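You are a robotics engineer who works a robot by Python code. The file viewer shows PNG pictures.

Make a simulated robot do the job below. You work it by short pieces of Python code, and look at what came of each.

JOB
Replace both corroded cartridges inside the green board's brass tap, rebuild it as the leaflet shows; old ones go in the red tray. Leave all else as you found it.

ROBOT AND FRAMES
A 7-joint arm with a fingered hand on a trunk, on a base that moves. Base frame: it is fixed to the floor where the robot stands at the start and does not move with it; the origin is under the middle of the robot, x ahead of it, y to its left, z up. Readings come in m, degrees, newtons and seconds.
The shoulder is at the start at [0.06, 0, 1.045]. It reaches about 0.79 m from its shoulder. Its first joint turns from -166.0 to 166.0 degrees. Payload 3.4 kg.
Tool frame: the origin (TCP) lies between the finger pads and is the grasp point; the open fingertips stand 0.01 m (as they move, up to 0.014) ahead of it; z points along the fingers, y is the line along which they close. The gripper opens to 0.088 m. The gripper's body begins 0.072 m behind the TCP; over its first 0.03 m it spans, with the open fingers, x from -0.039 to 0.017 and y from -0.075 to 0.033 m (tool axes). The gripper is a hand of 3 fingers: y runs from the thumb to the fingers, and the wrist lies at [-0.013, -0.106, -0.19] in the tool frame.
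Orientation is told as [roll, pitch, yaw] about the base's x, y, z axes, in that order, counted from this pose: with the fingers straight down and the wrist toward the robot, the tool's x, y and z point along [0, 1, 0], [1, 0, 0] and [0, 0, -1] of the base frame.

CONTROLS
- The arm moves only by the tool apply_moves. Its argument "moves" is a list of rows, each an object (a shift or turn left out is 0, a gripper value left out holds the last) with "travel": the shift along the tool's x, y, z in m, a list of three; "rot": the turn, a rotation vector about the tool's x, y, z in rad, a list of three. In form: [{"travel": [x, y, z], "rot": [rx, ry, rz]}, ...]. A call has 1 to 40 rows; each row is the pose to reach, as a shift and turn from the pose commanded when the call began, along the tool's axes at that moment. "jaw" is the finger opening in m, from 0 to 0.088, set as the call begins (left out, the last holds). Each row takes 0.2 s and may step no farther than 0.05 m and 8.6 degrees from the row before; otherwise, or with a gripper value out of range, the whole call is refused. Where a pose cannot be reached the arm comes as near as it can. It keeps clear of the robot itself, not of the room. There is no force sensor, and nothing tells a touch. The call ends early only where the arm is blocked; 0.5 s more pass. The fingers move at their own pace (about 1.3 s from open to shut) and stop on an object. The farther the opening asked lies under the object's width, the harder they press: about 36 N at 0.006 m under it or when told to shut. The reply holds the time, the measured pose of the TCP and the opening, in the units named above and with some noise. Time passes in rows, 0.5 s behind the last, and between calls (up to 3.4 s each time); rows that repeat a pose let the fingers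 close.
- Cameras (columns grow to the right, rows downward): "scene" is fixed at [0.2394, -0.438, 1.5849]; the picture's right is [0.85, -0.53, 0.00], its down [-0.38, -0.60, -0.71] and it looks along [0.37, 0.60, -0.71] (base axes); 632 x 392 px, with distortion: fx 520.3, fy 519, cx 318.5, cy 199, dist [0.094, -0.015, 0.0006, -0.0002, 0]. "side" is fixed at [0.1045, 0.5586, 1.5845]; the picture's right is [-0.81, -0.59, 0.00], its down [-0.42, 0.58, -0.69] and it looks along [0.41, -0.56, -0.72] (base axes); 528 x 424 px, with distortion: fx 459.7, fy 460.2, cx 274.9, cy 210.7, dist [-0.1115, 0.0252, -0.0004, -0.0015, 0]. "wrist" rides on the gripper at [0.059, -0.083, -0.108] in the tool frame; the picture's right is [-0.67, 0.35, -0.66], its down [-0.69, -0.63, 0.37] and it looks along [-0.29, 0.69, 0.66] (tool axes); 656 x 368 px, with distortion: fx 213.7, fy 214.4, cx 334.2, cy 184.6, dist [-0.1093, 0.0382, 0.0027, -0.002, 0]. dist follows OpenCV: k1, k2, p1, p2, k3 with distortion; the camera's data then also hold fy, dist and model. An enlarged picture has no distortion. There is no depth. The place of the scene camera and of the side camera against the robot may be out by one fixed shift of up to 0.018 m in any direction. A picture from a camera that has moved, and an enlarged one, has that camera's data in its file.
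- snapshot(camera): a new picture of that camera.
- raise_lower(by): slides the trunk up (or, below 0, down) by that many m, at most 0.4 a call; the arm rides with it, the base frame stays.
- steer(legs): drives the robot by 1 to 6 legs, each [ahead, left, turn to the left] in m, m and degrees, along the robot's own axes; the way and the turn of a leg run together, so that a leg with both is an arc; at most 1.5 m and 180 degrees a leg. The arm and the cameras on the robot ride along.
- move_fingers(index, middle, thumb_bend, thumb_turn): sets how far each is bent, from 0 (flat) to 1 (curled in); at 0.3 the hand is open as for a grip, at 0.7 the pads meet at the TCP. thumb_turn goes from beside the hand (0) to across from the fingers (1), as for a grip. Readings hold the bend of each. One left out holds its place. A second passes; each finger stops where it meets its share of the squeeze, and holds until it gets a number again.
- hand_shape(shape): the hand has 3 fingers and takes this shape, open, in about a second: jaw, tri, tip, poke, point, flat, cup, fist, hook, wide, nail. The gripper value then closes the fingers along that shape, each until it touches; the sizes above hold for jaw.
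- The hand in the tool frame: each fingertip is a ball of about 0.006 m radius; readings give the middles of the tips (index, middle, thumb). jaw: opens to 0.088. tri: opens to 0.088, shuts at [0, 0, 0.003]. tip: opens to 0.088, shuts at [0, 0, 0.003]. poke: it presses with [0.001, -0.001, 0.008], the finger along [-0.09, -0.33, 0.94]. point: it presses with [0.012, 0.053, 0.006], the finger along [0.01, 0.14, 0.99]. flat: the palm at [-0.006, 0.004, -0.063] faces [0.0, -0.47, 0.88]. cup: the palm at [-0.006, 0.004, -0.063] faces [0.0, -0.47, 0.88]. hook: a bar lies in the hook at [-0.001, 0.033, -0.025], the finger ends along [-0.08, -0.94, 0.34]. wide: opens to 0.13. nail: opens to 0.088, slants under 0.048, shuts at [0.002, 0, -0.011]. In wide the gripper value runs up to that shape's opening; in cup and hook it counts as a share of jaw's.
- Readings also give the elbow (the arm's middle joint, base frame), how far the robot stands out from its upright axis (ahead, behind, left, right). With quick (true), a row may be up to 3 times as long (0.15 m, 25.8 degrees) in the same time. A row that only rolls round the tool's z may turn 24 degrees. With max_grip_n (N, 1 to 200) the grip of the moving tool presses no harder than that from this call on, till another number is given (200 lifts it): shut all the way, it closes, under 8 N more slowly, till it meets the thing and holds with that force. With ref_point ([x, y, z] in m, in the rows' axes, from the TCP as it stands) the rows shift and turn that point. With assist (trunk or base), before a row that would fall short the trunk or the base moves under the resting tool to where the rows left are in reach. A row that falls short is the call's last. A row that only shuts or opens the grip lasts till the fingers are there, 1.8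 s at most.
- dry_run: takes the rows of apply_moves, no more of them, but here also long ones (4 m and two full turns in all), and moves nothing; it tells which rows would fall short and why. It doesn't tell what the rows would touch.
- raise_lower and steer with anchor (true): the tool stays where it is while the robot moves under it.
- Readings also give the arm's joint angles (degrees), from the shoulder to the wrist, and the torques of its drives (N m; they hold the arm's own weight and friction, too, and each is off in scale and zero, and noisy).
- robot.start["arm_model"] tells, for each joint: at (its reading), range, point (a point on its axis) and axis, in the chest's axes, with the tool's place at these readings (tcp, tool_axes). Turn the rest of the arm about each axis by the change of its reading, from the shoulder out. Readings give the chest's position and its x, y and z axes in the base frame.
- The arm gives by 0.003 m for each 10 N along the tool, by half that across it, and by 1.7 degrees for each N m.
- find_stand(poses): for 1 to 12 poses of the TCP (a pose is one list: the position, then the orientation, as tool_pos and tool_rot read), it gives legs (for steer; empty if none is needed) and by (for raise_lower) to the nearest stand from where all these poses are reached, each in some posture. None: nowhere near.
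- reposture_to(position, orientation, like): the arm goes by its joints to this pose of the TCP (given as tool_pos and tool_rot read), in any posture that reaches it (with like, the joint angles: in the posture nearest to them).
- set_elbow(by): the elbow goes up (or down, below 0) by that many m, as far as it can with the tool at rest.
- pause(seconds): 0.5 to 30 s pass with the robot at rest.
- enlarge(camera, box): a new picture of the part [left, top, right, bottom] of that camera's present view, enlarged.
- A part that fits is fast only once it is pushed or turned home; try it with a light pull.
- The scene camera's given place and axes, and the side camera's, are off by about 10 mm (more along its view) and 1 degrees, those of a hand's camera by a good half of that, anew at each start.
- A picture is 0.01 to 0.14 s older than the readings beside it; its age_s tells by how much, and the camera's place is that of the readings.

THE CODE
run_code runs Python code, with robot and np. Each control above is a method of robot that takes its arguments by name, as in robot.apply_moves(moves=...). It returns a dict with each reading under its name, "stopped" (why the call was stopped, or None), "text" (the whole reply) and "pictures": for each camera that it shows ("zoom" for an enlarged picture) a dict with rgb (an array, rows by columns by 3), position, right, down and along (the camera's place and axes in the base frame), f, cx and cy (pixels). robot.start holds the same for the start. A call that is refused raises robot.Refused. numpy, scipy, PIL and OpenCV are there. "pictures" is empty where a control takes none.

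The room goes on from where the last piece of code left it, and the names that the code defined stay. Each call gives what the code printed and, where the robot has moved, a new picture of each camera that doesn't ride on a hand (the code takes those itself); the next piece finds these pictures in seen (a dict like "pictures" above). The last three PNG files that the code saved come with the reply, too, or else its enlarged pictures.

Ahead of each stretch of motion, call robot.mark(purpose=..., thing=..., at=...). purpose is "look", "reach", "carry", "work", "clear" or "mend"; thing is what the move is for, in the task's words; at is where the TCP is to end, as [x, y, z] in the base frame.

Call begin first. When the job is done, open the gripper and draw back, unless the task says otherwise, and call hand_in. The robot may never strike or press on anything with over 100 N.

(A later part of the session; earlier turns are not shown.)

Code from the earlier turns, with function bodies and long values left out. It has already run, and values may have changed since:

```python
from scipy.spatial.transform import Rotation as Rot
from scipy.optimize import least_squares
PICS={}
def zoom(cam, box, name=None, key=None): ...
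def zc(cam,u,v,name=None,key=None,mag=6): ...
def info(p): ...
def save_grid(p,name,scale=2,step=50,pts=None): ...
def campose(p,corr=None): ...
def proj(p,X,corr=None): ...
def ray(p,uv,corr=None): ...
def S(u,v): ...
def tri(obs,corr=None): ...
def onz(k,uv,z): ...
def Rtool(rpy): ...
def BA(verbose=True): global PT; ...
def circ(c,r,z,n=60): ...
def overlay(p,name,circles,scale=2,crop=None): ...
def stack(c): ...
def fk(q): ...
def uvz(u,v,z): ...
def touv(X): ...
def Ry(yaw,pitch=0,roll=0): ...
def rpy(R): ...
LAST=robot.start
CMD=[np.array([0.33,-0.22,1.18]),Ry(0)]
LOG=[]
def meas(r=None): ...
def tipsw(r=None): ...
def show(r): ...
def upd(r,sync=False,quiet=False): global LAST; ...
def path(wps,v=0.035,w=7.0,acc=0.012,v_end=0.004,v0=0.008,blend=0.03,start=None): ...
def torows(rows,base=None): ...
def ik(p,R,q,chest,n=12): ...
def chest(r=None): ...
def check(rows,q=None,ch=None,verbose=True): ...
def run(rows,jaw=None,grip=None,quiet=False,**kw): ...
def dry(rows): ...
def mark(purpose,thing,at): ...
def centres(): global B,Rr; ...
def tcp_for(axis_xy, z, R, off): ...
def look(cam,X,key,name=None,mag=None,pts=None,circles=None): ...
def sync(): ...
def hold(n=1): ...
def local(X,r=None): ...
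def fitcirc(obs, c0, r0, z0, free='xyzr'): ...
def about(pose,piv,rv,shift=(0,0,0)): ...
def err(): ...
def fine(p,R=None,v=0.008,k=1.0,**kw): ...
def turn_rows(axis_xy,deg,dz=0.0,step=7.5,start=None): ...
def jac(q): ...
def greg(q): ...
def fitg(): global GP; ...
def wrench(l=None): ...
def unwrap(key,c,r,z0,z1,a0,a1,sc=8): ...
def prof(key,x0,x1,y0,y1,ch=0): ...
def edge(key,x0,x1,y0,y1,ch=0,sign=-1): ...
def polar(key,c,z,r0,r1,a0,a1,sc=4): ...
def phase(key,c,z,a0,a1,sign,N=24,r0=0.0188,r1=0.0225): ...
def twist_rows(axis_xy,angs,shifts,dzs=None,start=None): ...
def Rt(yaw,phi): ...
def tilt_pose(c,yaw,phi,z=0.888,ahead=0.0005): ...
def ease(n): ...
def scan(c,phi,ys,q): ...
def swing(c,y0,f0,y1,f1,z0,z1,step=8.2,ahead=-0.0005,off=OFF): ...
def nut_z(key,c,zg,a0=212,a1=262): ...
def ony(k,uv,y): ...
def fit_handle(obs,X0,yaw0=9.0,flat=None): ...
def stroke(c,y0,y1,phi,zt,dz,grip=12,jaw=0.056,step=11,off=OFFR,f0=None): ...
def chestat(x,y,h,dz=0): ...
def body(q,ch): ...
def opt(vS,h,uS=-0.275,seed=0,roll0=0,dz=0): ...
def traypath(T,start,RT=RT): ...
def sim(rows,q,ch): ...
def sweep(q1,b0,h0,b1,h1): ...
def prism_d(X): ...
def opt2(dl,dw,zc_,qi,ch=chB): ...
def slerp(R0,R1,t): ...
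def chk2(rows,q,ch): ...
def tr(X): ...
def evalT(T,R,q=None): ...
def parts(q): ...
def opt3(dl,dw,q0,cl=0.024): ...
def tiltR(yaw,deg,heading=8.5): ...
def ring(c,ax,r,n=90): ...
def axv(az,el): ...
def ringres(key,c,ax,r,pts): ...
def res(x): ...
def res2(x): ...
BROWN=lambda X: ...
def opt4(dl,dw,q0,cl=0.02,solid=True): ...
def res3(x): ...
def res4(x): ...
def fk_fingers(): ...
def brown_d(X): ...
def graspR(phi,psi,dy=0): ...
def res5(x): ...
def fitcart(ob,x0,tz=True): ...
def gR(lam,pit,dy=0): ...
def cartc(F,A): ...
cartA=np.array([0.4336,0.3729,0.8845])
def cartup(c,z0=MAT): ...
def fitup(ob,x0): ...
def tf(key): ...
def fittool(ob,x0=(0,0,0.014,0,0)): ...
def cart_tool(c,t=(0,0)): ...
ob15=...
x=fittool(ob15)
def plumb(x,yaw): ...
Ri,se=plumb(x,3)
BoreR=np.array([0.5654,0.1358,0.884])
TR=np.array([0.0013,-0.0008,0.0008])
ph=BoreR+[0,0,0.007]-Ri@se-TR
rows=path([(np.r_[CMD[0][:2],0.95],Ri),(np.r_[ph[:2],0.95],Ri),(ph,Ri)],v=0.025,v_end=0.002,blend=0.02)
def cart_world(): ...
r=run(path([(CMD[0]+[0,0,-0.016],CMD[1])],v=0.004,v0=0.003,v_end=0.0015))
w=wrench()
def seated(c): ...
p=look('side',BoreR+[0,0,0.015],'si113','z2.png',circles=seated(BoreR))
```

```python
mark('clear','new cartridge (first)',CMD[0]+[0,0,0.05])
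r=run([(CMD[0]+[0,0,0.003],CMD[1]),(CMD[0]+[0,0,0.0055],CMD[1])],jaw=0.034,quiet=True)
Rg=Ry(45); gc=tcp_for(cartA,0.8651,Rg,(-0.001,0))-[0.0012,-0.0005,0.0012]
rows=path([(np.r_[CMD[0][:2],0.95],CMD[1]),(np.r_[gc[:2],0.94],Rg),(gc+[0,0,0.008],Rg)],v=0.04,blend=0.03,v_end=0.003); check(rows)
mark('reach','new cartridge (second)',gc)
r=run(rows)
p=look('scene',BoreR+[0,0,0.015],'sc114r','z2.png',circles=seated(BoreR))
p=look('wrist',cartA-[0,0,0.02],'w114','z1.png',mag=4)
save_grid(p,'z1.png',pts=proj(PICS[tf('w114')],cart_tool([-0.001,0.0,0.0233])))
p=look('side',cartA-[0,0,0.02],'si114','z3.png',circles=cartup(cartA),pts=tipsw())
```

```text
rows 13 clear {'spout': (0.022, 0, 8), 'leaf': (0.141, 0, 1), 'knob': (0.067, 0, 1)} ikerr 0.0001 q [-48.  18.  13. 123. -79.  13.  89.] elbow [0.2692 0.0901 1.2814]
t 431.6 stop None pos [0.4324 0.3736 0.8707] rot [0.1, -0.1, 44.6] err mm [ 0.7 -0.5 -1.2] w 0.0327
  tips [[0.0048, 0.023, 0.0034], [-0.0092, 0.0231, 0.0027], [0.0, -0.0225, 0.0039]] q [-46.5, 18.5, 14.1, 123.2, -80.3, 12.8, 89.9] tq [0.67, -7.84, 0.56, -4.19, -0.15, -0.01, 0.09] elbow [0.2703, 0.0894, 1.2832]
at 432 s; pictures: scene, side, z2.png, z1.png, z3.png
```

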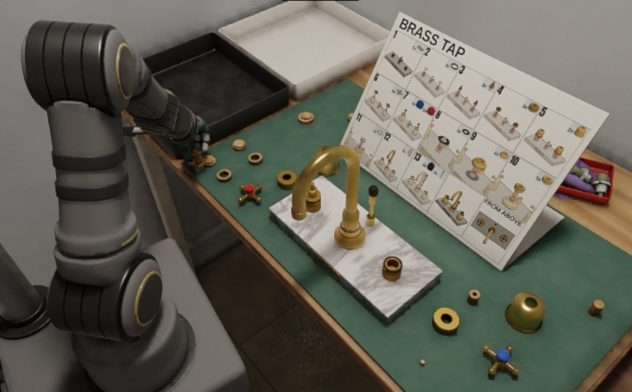

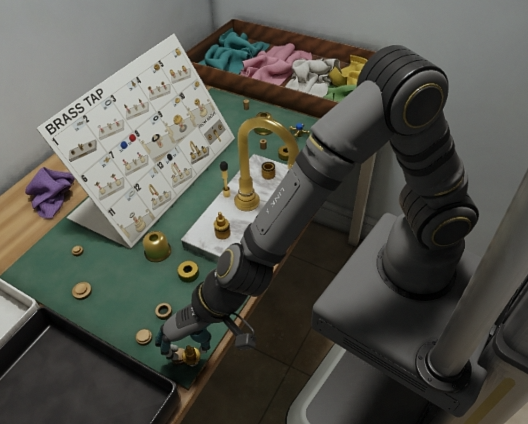

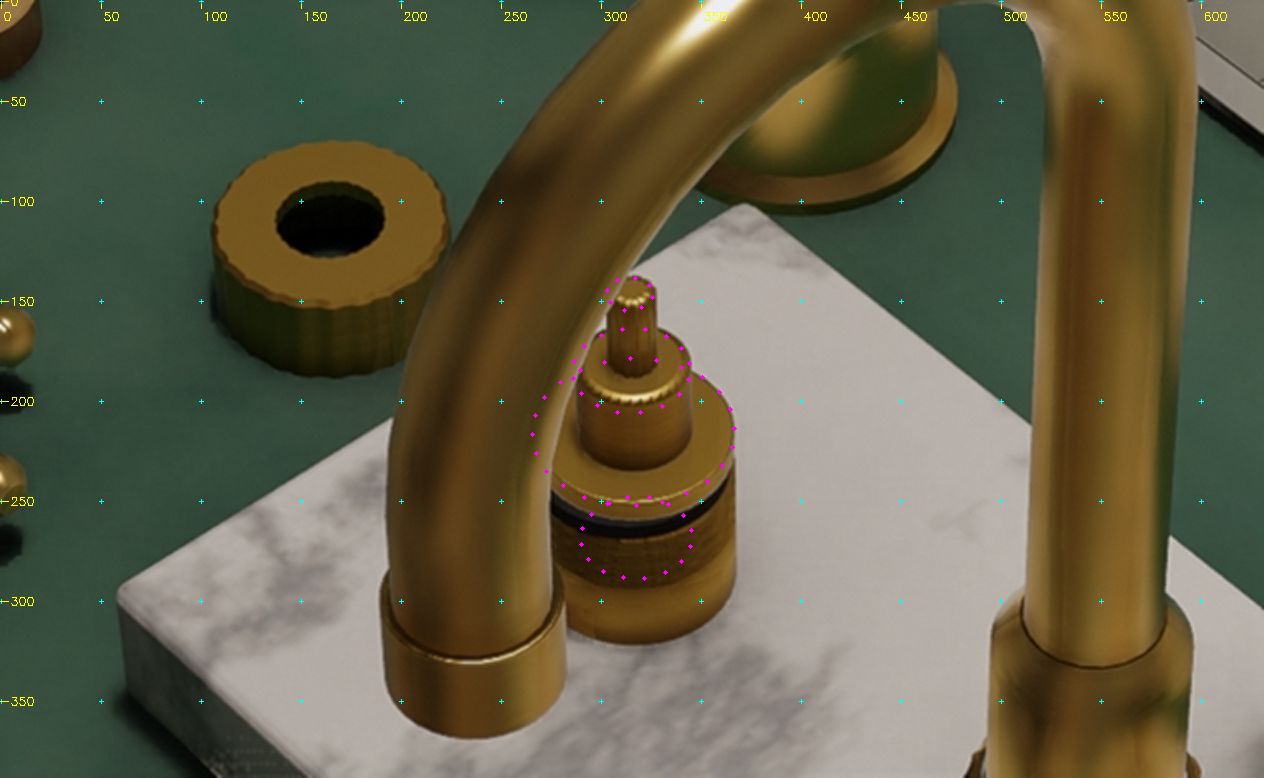

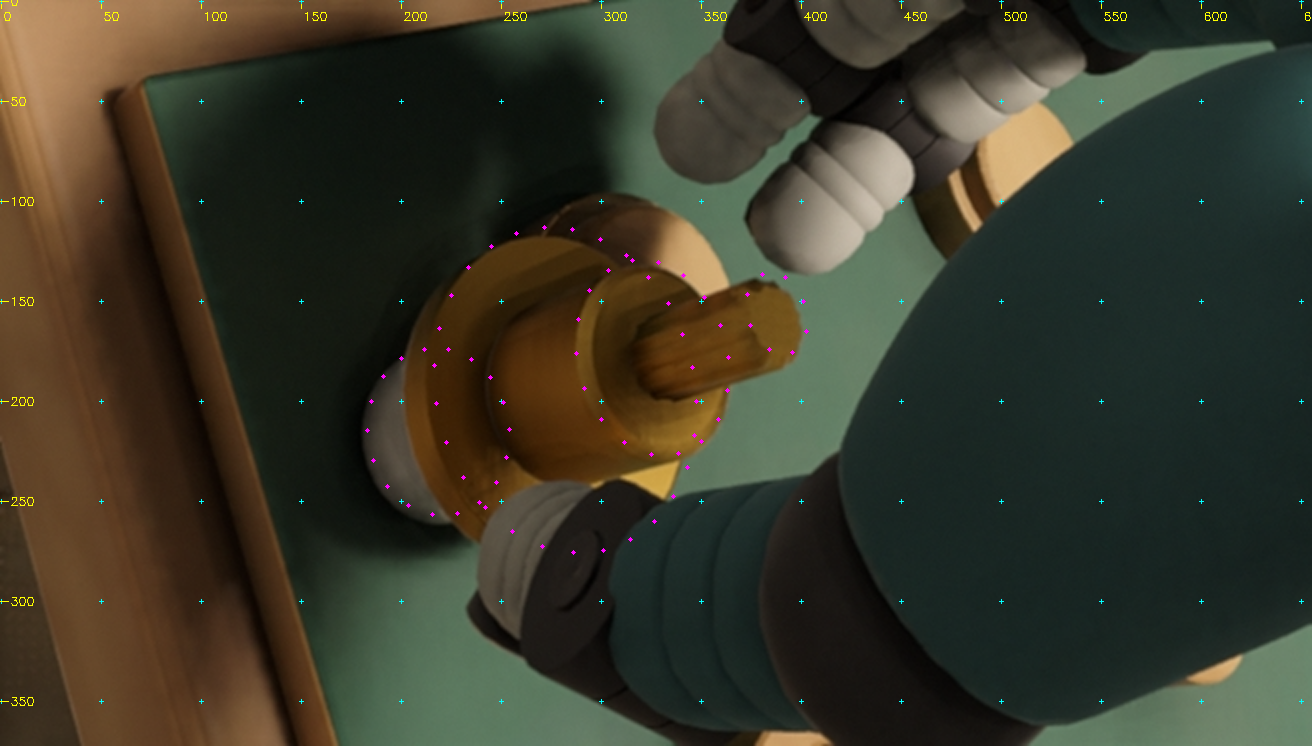

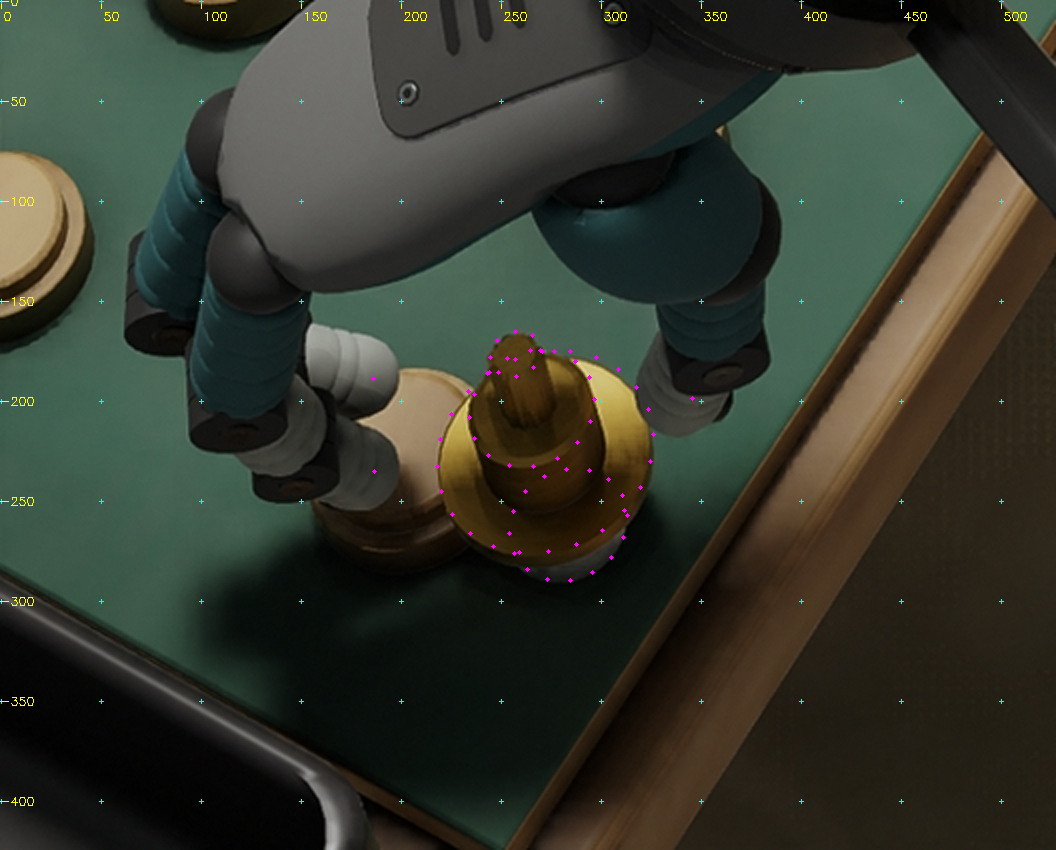

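```python
mark('reach','new cartridge (second)',gc)
r=run(path([(CMD[0]+[0,0,-0.0072],CMD[1])],v=0.006,v0=0.005,v_end=0.002))
print(err(),wrench())
pm,Rm=meas()
pw=look('wrist',pm+Rm@np.array([0,0,0.010]),'w',mag=3)
k=tf('w'); save_grid(PICS[k],'z1.png',pts=proj(PICS[k],cart_tool([-0.001,0,0.0153])))
look('side',[0.4336,0.3729,0.86],'sd','z2.png',circles=cartup(cartA))
look('scene',[0.4336,0.3729,0.86],'sc','z3.png',circles=cartup(cartA))
```

```text
t 432.5 stop None pos [0.4336 0.3754 0.8649] rot [0.1, 0.0, 44.6] err mm [1.9 1.3 0.2] w 0.0327
  tips [[0.0048, 0.023, 0.0034], [-0.0092, 0.0231, 0.0027], [0.0, -0.0225, 0.0039]] q [-47.7, 19.7, 12.7, 123.1, -85.3, 12.4, 94.9] tq [-0.13, -8.24, 0.1, -4.03, -0.15, -0.07, 0.09] elbow [0.2743, 0.0928, 1.279]
[0.0019 0.0013 0.0002] [-0.42  0.51 -1.97 -0.04 -0.32 -0.27]
at 432 s; pictures: scene, side, z1.png, z2.png, z3.png
```

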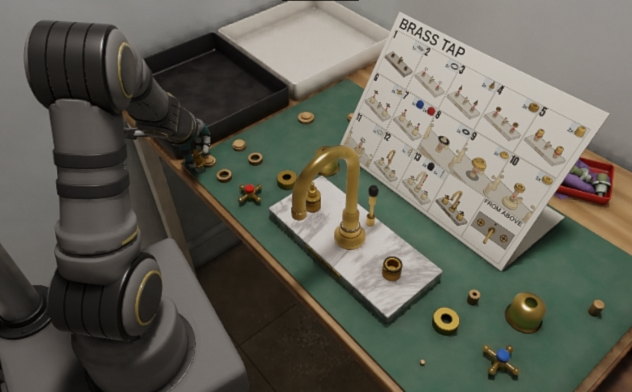

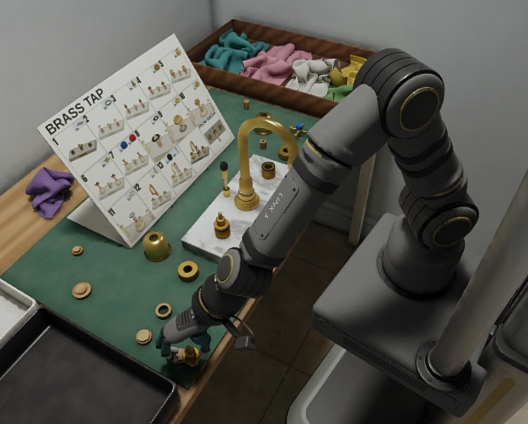

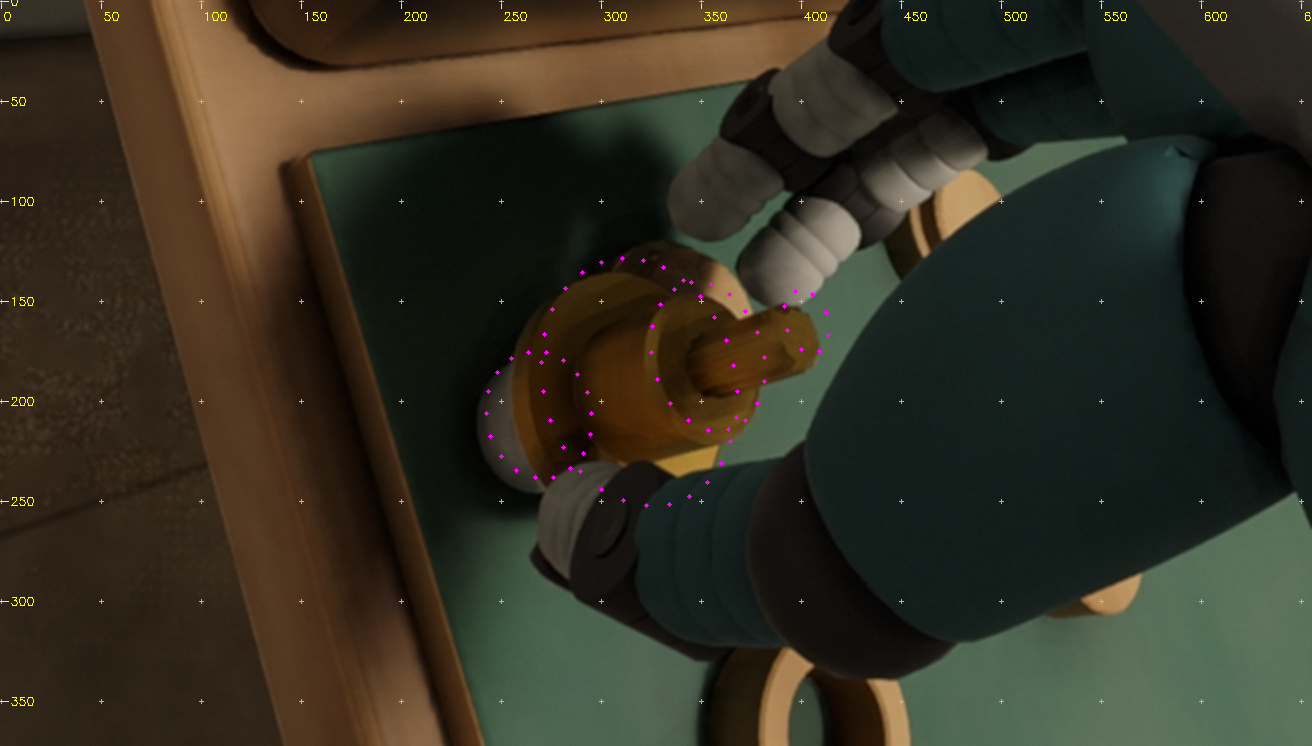

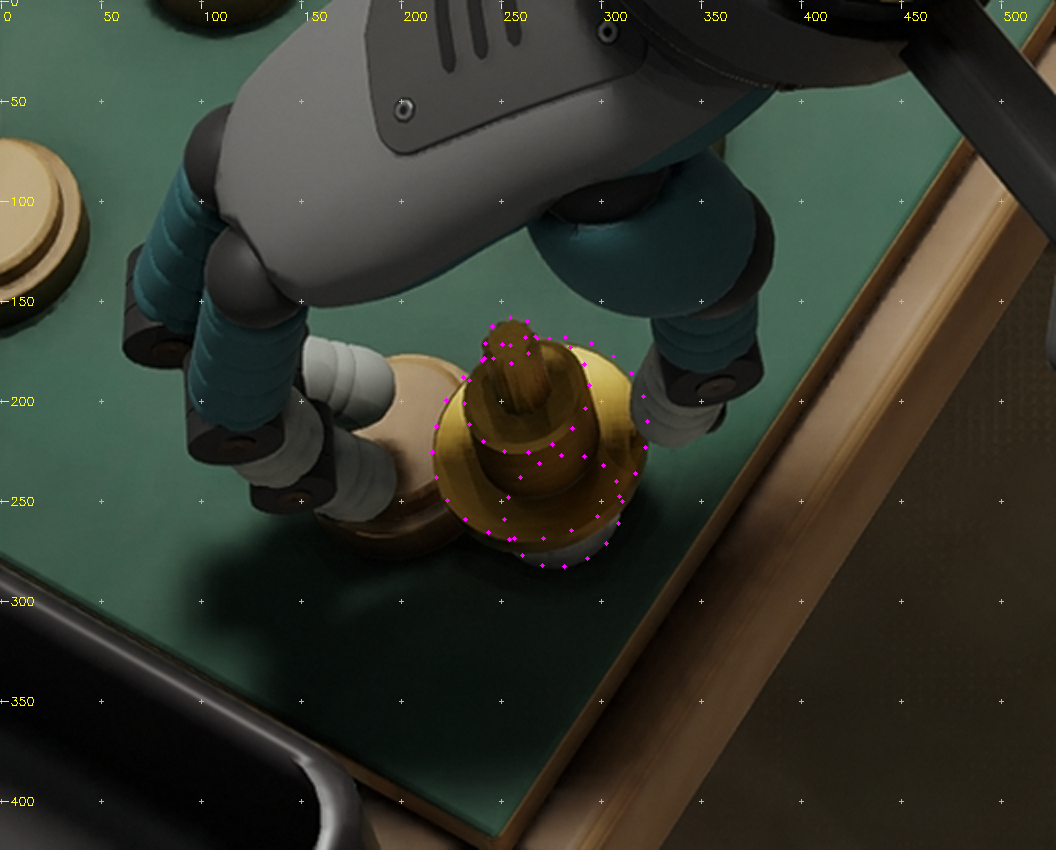

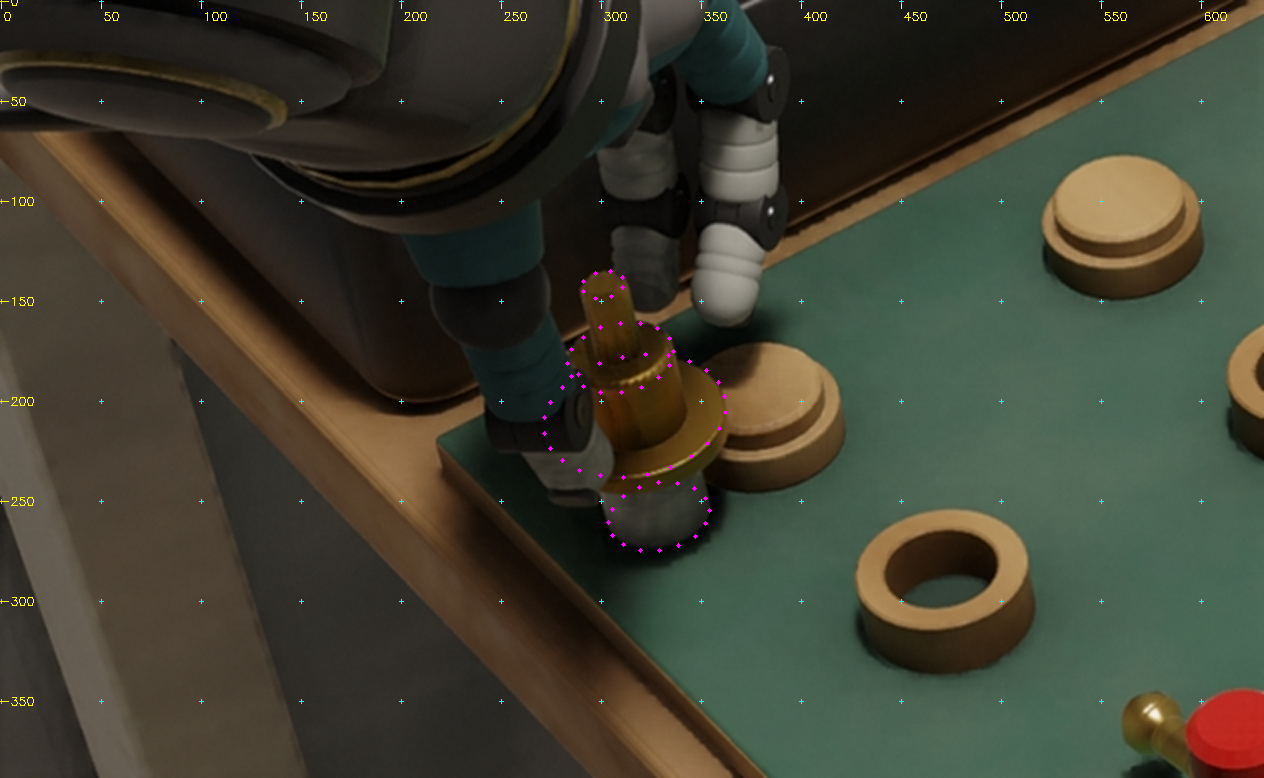

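```python
ob=[('w',-0.0045,0.0157,[S(615,272),S(575,290),S(545,325),S(529,375),S(532,425),S(555,465)]),
    ('w',-0.0175,0.009,[S(695,294),S(662,310),S(644,355),S(655,402),S(700,430),S(752,405)]),
    ('w',0.0198,0.0088,[S(478,425),S(488,382),S(495,470),S(530,492)])]
xx=fittool(ob,(-0.001,0,0.0153,0,0))
def res(c): return np.concatenate([ringres(k+'T',c+np.array([0,0,s]),np.array([0,0,1.]),r_,pts) for k,s,r_,pts in ob])
so=least_squares(res,[-0.001,0,0.0153],x_scale=1e-3); print(so.x,so.fun.std())
save_grid(PICS['wT'],'z1.png',pts=proj(PICS['wT'],cart_tool(so.x)))
print(local([cartA[0],cartA[1],0.8498]))
print([ (l['time'] if 'time' in l else None) for l in LOG[-3:]], LAST.keys())
```

```text
tool: flange underside [0.0247 0.083  0.1788] tilt deg [10.2 -2.5] rms 1.7 stub end [0.0282 0.0821 0.1983]
[0.0253 0.0741 0.162 ] 6.678983226768306
[-0.0018 -0.0018  0.0151]
[None, None, None] dict_keys(['stopped', 'text', 'time_s', 'tool_pos', 'tool_rot', 'grip_width', 'shape', 'bend', 'fingertips', 'joint angles', 'joint torques', 'elbow', "joints allow a turn about the tool's z of", 'trunk travel left (down, up)', 'robot x, y, heading', 'stands out', 'chest position', 'chest axes', 'pictures'])
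at 432 s; pictures: z1.png
```

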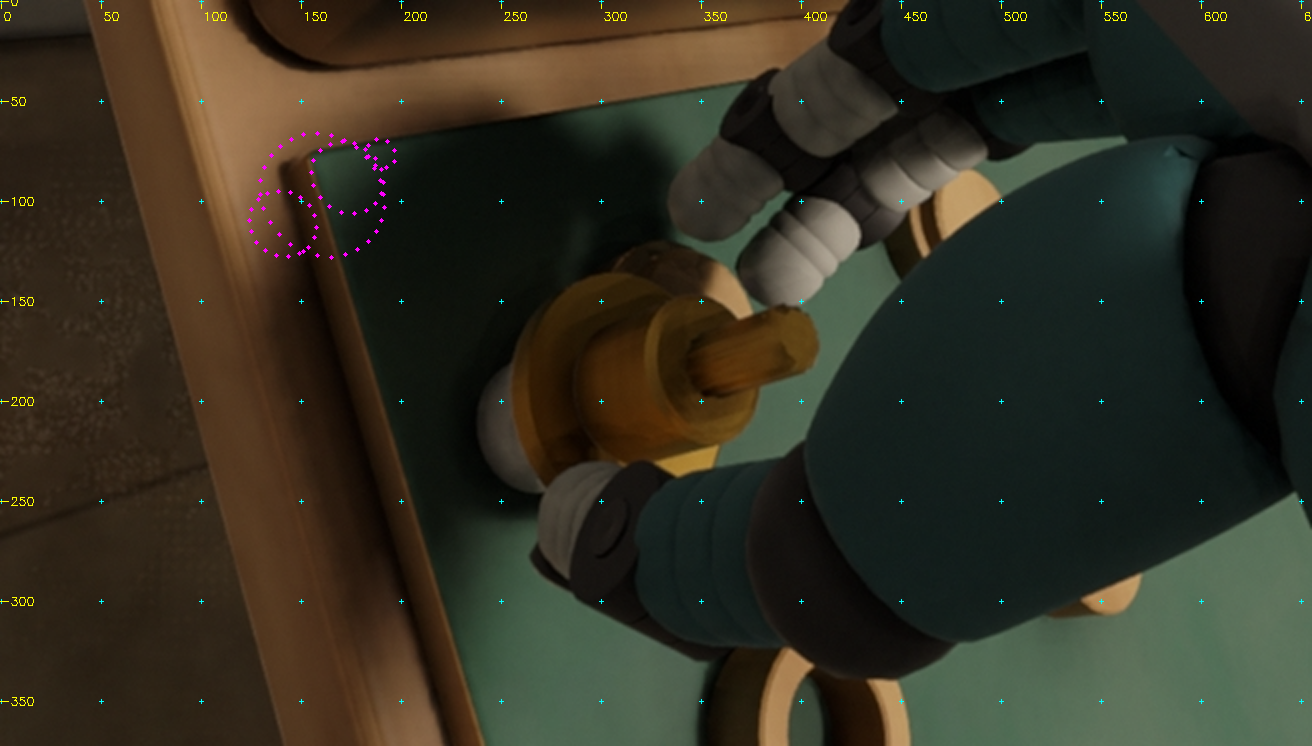

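```python
ob=[('w',-0.0045,0.0157,[(615,272),(575,290),(545,325),(529,375),(532,425),(555,465)]),
    ('w',-0.0175,0.009,[(695,294),(662,310),(644,355),(655,402),(700,430),(752,405)]),
    ('w',0.0198,0.0088,[(478,425),(488,382),(495,470),(530,492)])]
xx=fittool(ob,(-0.001,0,0.0153,0,0))
so=least_squares(res,[-0.001,0,0.0153],x_scale=1e-3); print(so.x,so.fun.std())
save_grid(PICS['wT'],'z1.png',pts=proj(PICS['wT'],cart_tool(so.x)))
```

```text
tool: flange underside [-0.0016 -0.001   0.0173] tilt deg [-0.1 -1.3] rms 3.9 stub end [-0.0016 -0.0015  0.0371]
[-0.0012 -0.0015  0.0162] 4.181045954246087
at 432 s; pictures: z1.png
```

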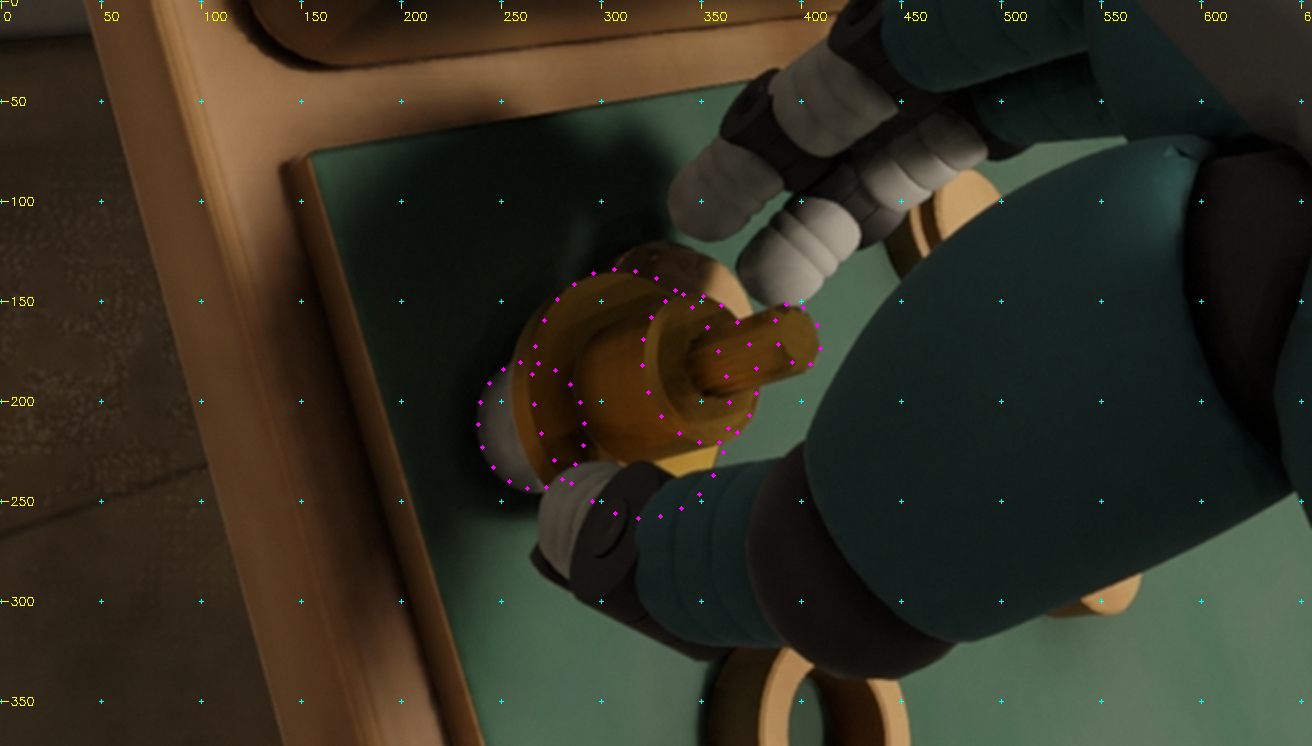

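```python
p=CMD[0]+CMD[1]@np.array([-0.0003,-0.0012,0.0007])
r=run([(p,CMD[1])],quiet=True)
r=robot.move_fingers(index=0.648,middle=0.666,thumb_bend=0.646); upd(r); print(r['bend'])
pm,Rm=meas()
pw=look('wrist',pm+Rm@np.array([0,0,0.010]),'w',mag=3)
k=tf('w'); save_grid(PICS[k],'z1.png',pts=proj(PICS[k],cart_tool([-0.0005,0,0.0153])))
look('side',[0.4336,0.3729,0.86],'sd','z2.png',circles=cartup(cartA))
look('scene',[0.4336,0.3729,0.86],'sc','z3.png',circles=cartup(cartA))
```

```text
t 434.3 stop None pos [0.4323 0.3729 0.8632] rot [0.1, -0.1, 44.6] err mm [ 1.2 -0.1 -0.8] w 0.014
  tips [[0.0057, 0.0137, 0.0042], [-0.0102, 0.012, 0.004], [0.0007, -0.0153, 0.0031]] q [-47.9, 19.6, 12.5, 123.4, -86.4, 12.3, 96.1] tq [0.19, -8.11, 0.23, -4.13, -0.09, -0.02, 0.04] elbow [0.2743, 0.0928, 1.279]
[0.62, 0.64, 0.64, 1.0]
at 434 s; pictures: scene, side, z1.png, z2.png, z3.png
```

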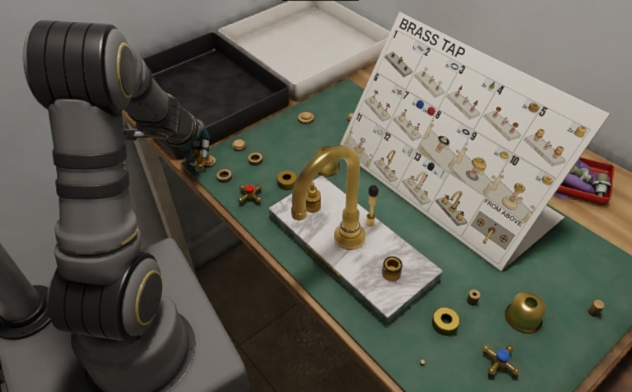

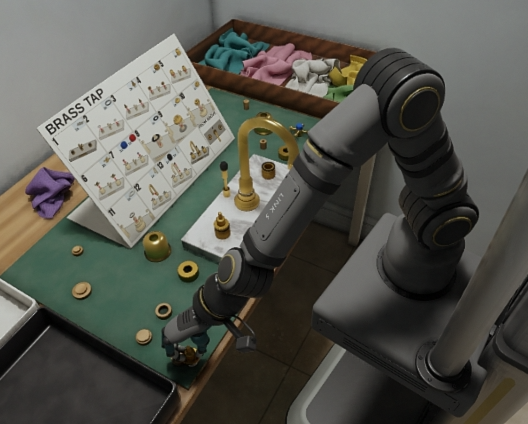

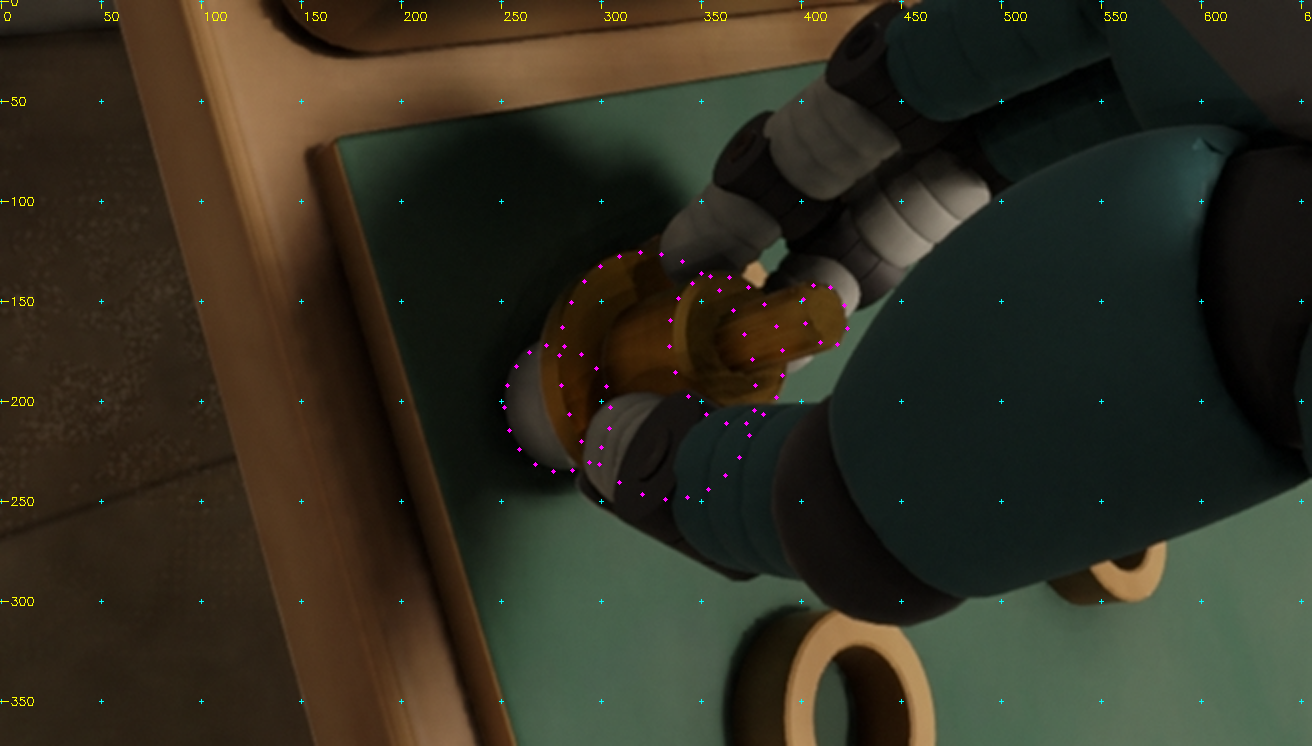

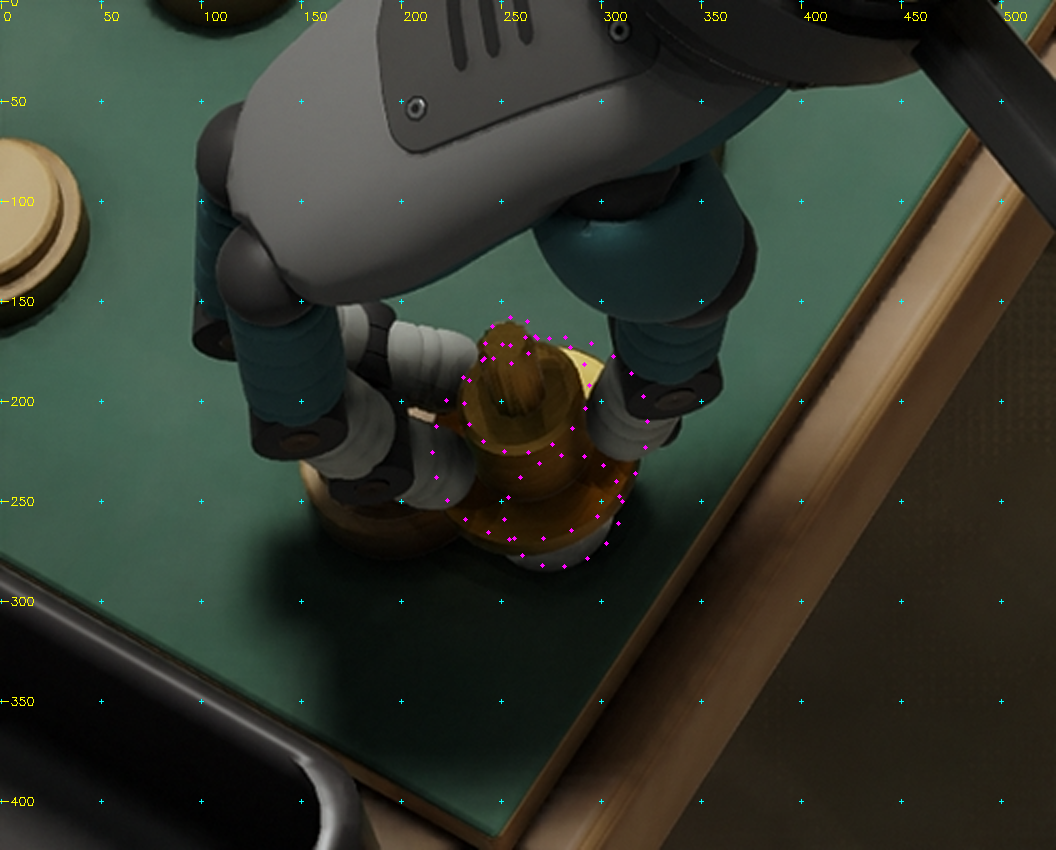

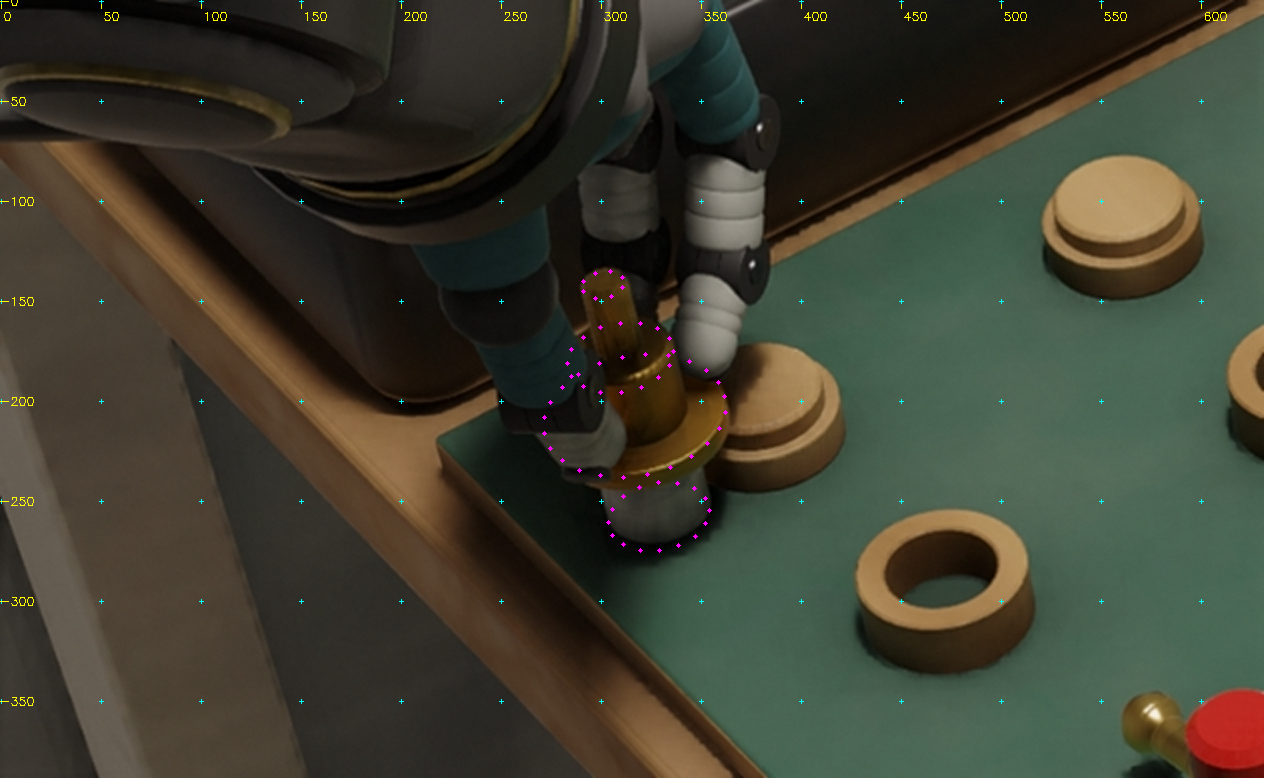

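```python
for l in LOG[-14:]: print(l['time_s'],l['bend'],l['fingertips'],l['grip_width'])
mark('carry','new cartridge (second)',[0.5973,-0.0651,0.899])
r=run(path([(CMD[0]+[0,0,0.012],CMD[1])],v=0.008,v0=0.004,v_end=0.004))
pm,Rm=meas()
pw=look('wrist',pm+Rm@np.array([0,0,0.010]),'w',mag=3)
k=tf('w'); save_grid(PICS[k],'z1.png',pts=proj(PICS[k],cart_tool([-0.0005,0,0.0153])))
x=np.array([-0.0005,0,0.0153,0,0])
look('side',[0.4336,0.3729,0.87],'sd','z2.png',pts=cart_world())
look('scene',[0.4336,0.3729,0.87],'sc','z3.png',pts=cart_world())
```

```text
416.1 [0.55, 0.56, 0.53, 1.0] [[0.0049, 0.0219, 0.0043], [-0.0088, 0.0222, 0.0038], [0.0001, -0.0241, 0.0025]] 0.0328
417.2 [0.55, 0.56, 0.54, 1.0] [[0.0049, 0.0219, 0.0043], [-0.0088, 0.0222, 0.0038], [0.0002, -0.0226, 0.0013]] 0.0314
418.2 [0.55, 0.56, 0.54, 1.0] [[0.0049, 0.0219, 0.0043], [-0.0088, 0.0222, 0.0038], [0.0002, -0.0226, 0.0013]] 0.0314
419.2 [0.62, 0.63, 0.6, 1.0] [[0.0056, 0.0139, 0.0038], [-0.0091, 0.0145, 0.004], [0.0015, -0.0167, 0.0021]] 0.0163
420.4 [0.63, 0.67, 0.63, 1.0] [[0.0054, 0.0125, 0.0039], [-0.0109, 0.01, 0.0033], [-0.0001, -0.0125, 0.0022]] 0.0117
421.4 [0.63, 0.67, 0.64, 1.0] [[0.0054, 0.0125, 0.0039], [-0.0109, 0.01, 0.0033], [0.0016, -0.0126, 0.0026]] 0.0116
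424.2 [0.63, 0.67, 0.64, 1.0] [[0.0054, 0.0125, 0.0039], [-0.0109, 0.01, 0.0033], [0.0016, -0.0126, 0.0026]] 0.0116
425.6 [0.63, 0.67, 0.64, 1.0] [[0.0054, 0.0125, 0.0039], [-0.0109, 0.01, 0.0033], [0.0016, -0.0126, 0.0026]] 0.0116
427.2 [0.64, 0.67, 0.63, 1.0] [[0.0042, 0.0125, 0.0032], [-0.0084, 0.0095, 0.0024], [0.0008, -0.0129, 0.0023]] 0.0117
428.3 [0.55, 0.56, 0.55, 1.0] [[0.0051, 0.0214, 0.0024], [-0.0089, 0.022, 0.001], [0.0013, -0.0223, 0.0015]] 0.0317
431.6 [0.55, 0.54, 0.57, 1.0] [[0.0048, 0.023, 0.0034], [-0.0092, 0.0231, 0.0027], [0.0, -0.0225, 0.0039]] 0.0327
432.5 [0.55, 0.54, 0.57, 1.0] [[0.0048, 0.023, 0.0034], [-0.0092, 0.0231, 0.0027], [0.0, -0.0225, 0.0039]] 0.0327
433.0 [0.55, 0.54, 0.57, 1.0] [[0.0048, 0.023, 0.0034], [-0.0092, 0.0231, 0.0027], [0.0, -0.0225, 0.0039]] 0.0327
434.3 [0.62, 0.64, 0.64, 1.0] [[0.0057, 0.0137, 0.0042], [-0.0102, 0.012, 0.004], [0.0007, -0.0153, 0.0031]] 0.014
t 435.4 stop None pos [0.4337 0.3749 0.8759] rot [0.1, -0.1, 44.6] err mm [ 2.6  1.9 -0.1] w 0.0117
  tips [[0.0058, 0.0121, 0.0036], [-0.0103, 0.011, 0.0029], [-0.0005, -0.0133, 0.0028]] q [-45.6, 17.9, 14.9, 123.1, -77.1, 13.1, 86.4] tq [0.68, -8.92, 0.67, -4.46, -0.04, -0.12, 0.02] elbow [0.2712, 0.0843, 1.2788]
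at 435 s; pictures: scene, side, z1.png, z2.png, z3.png
```

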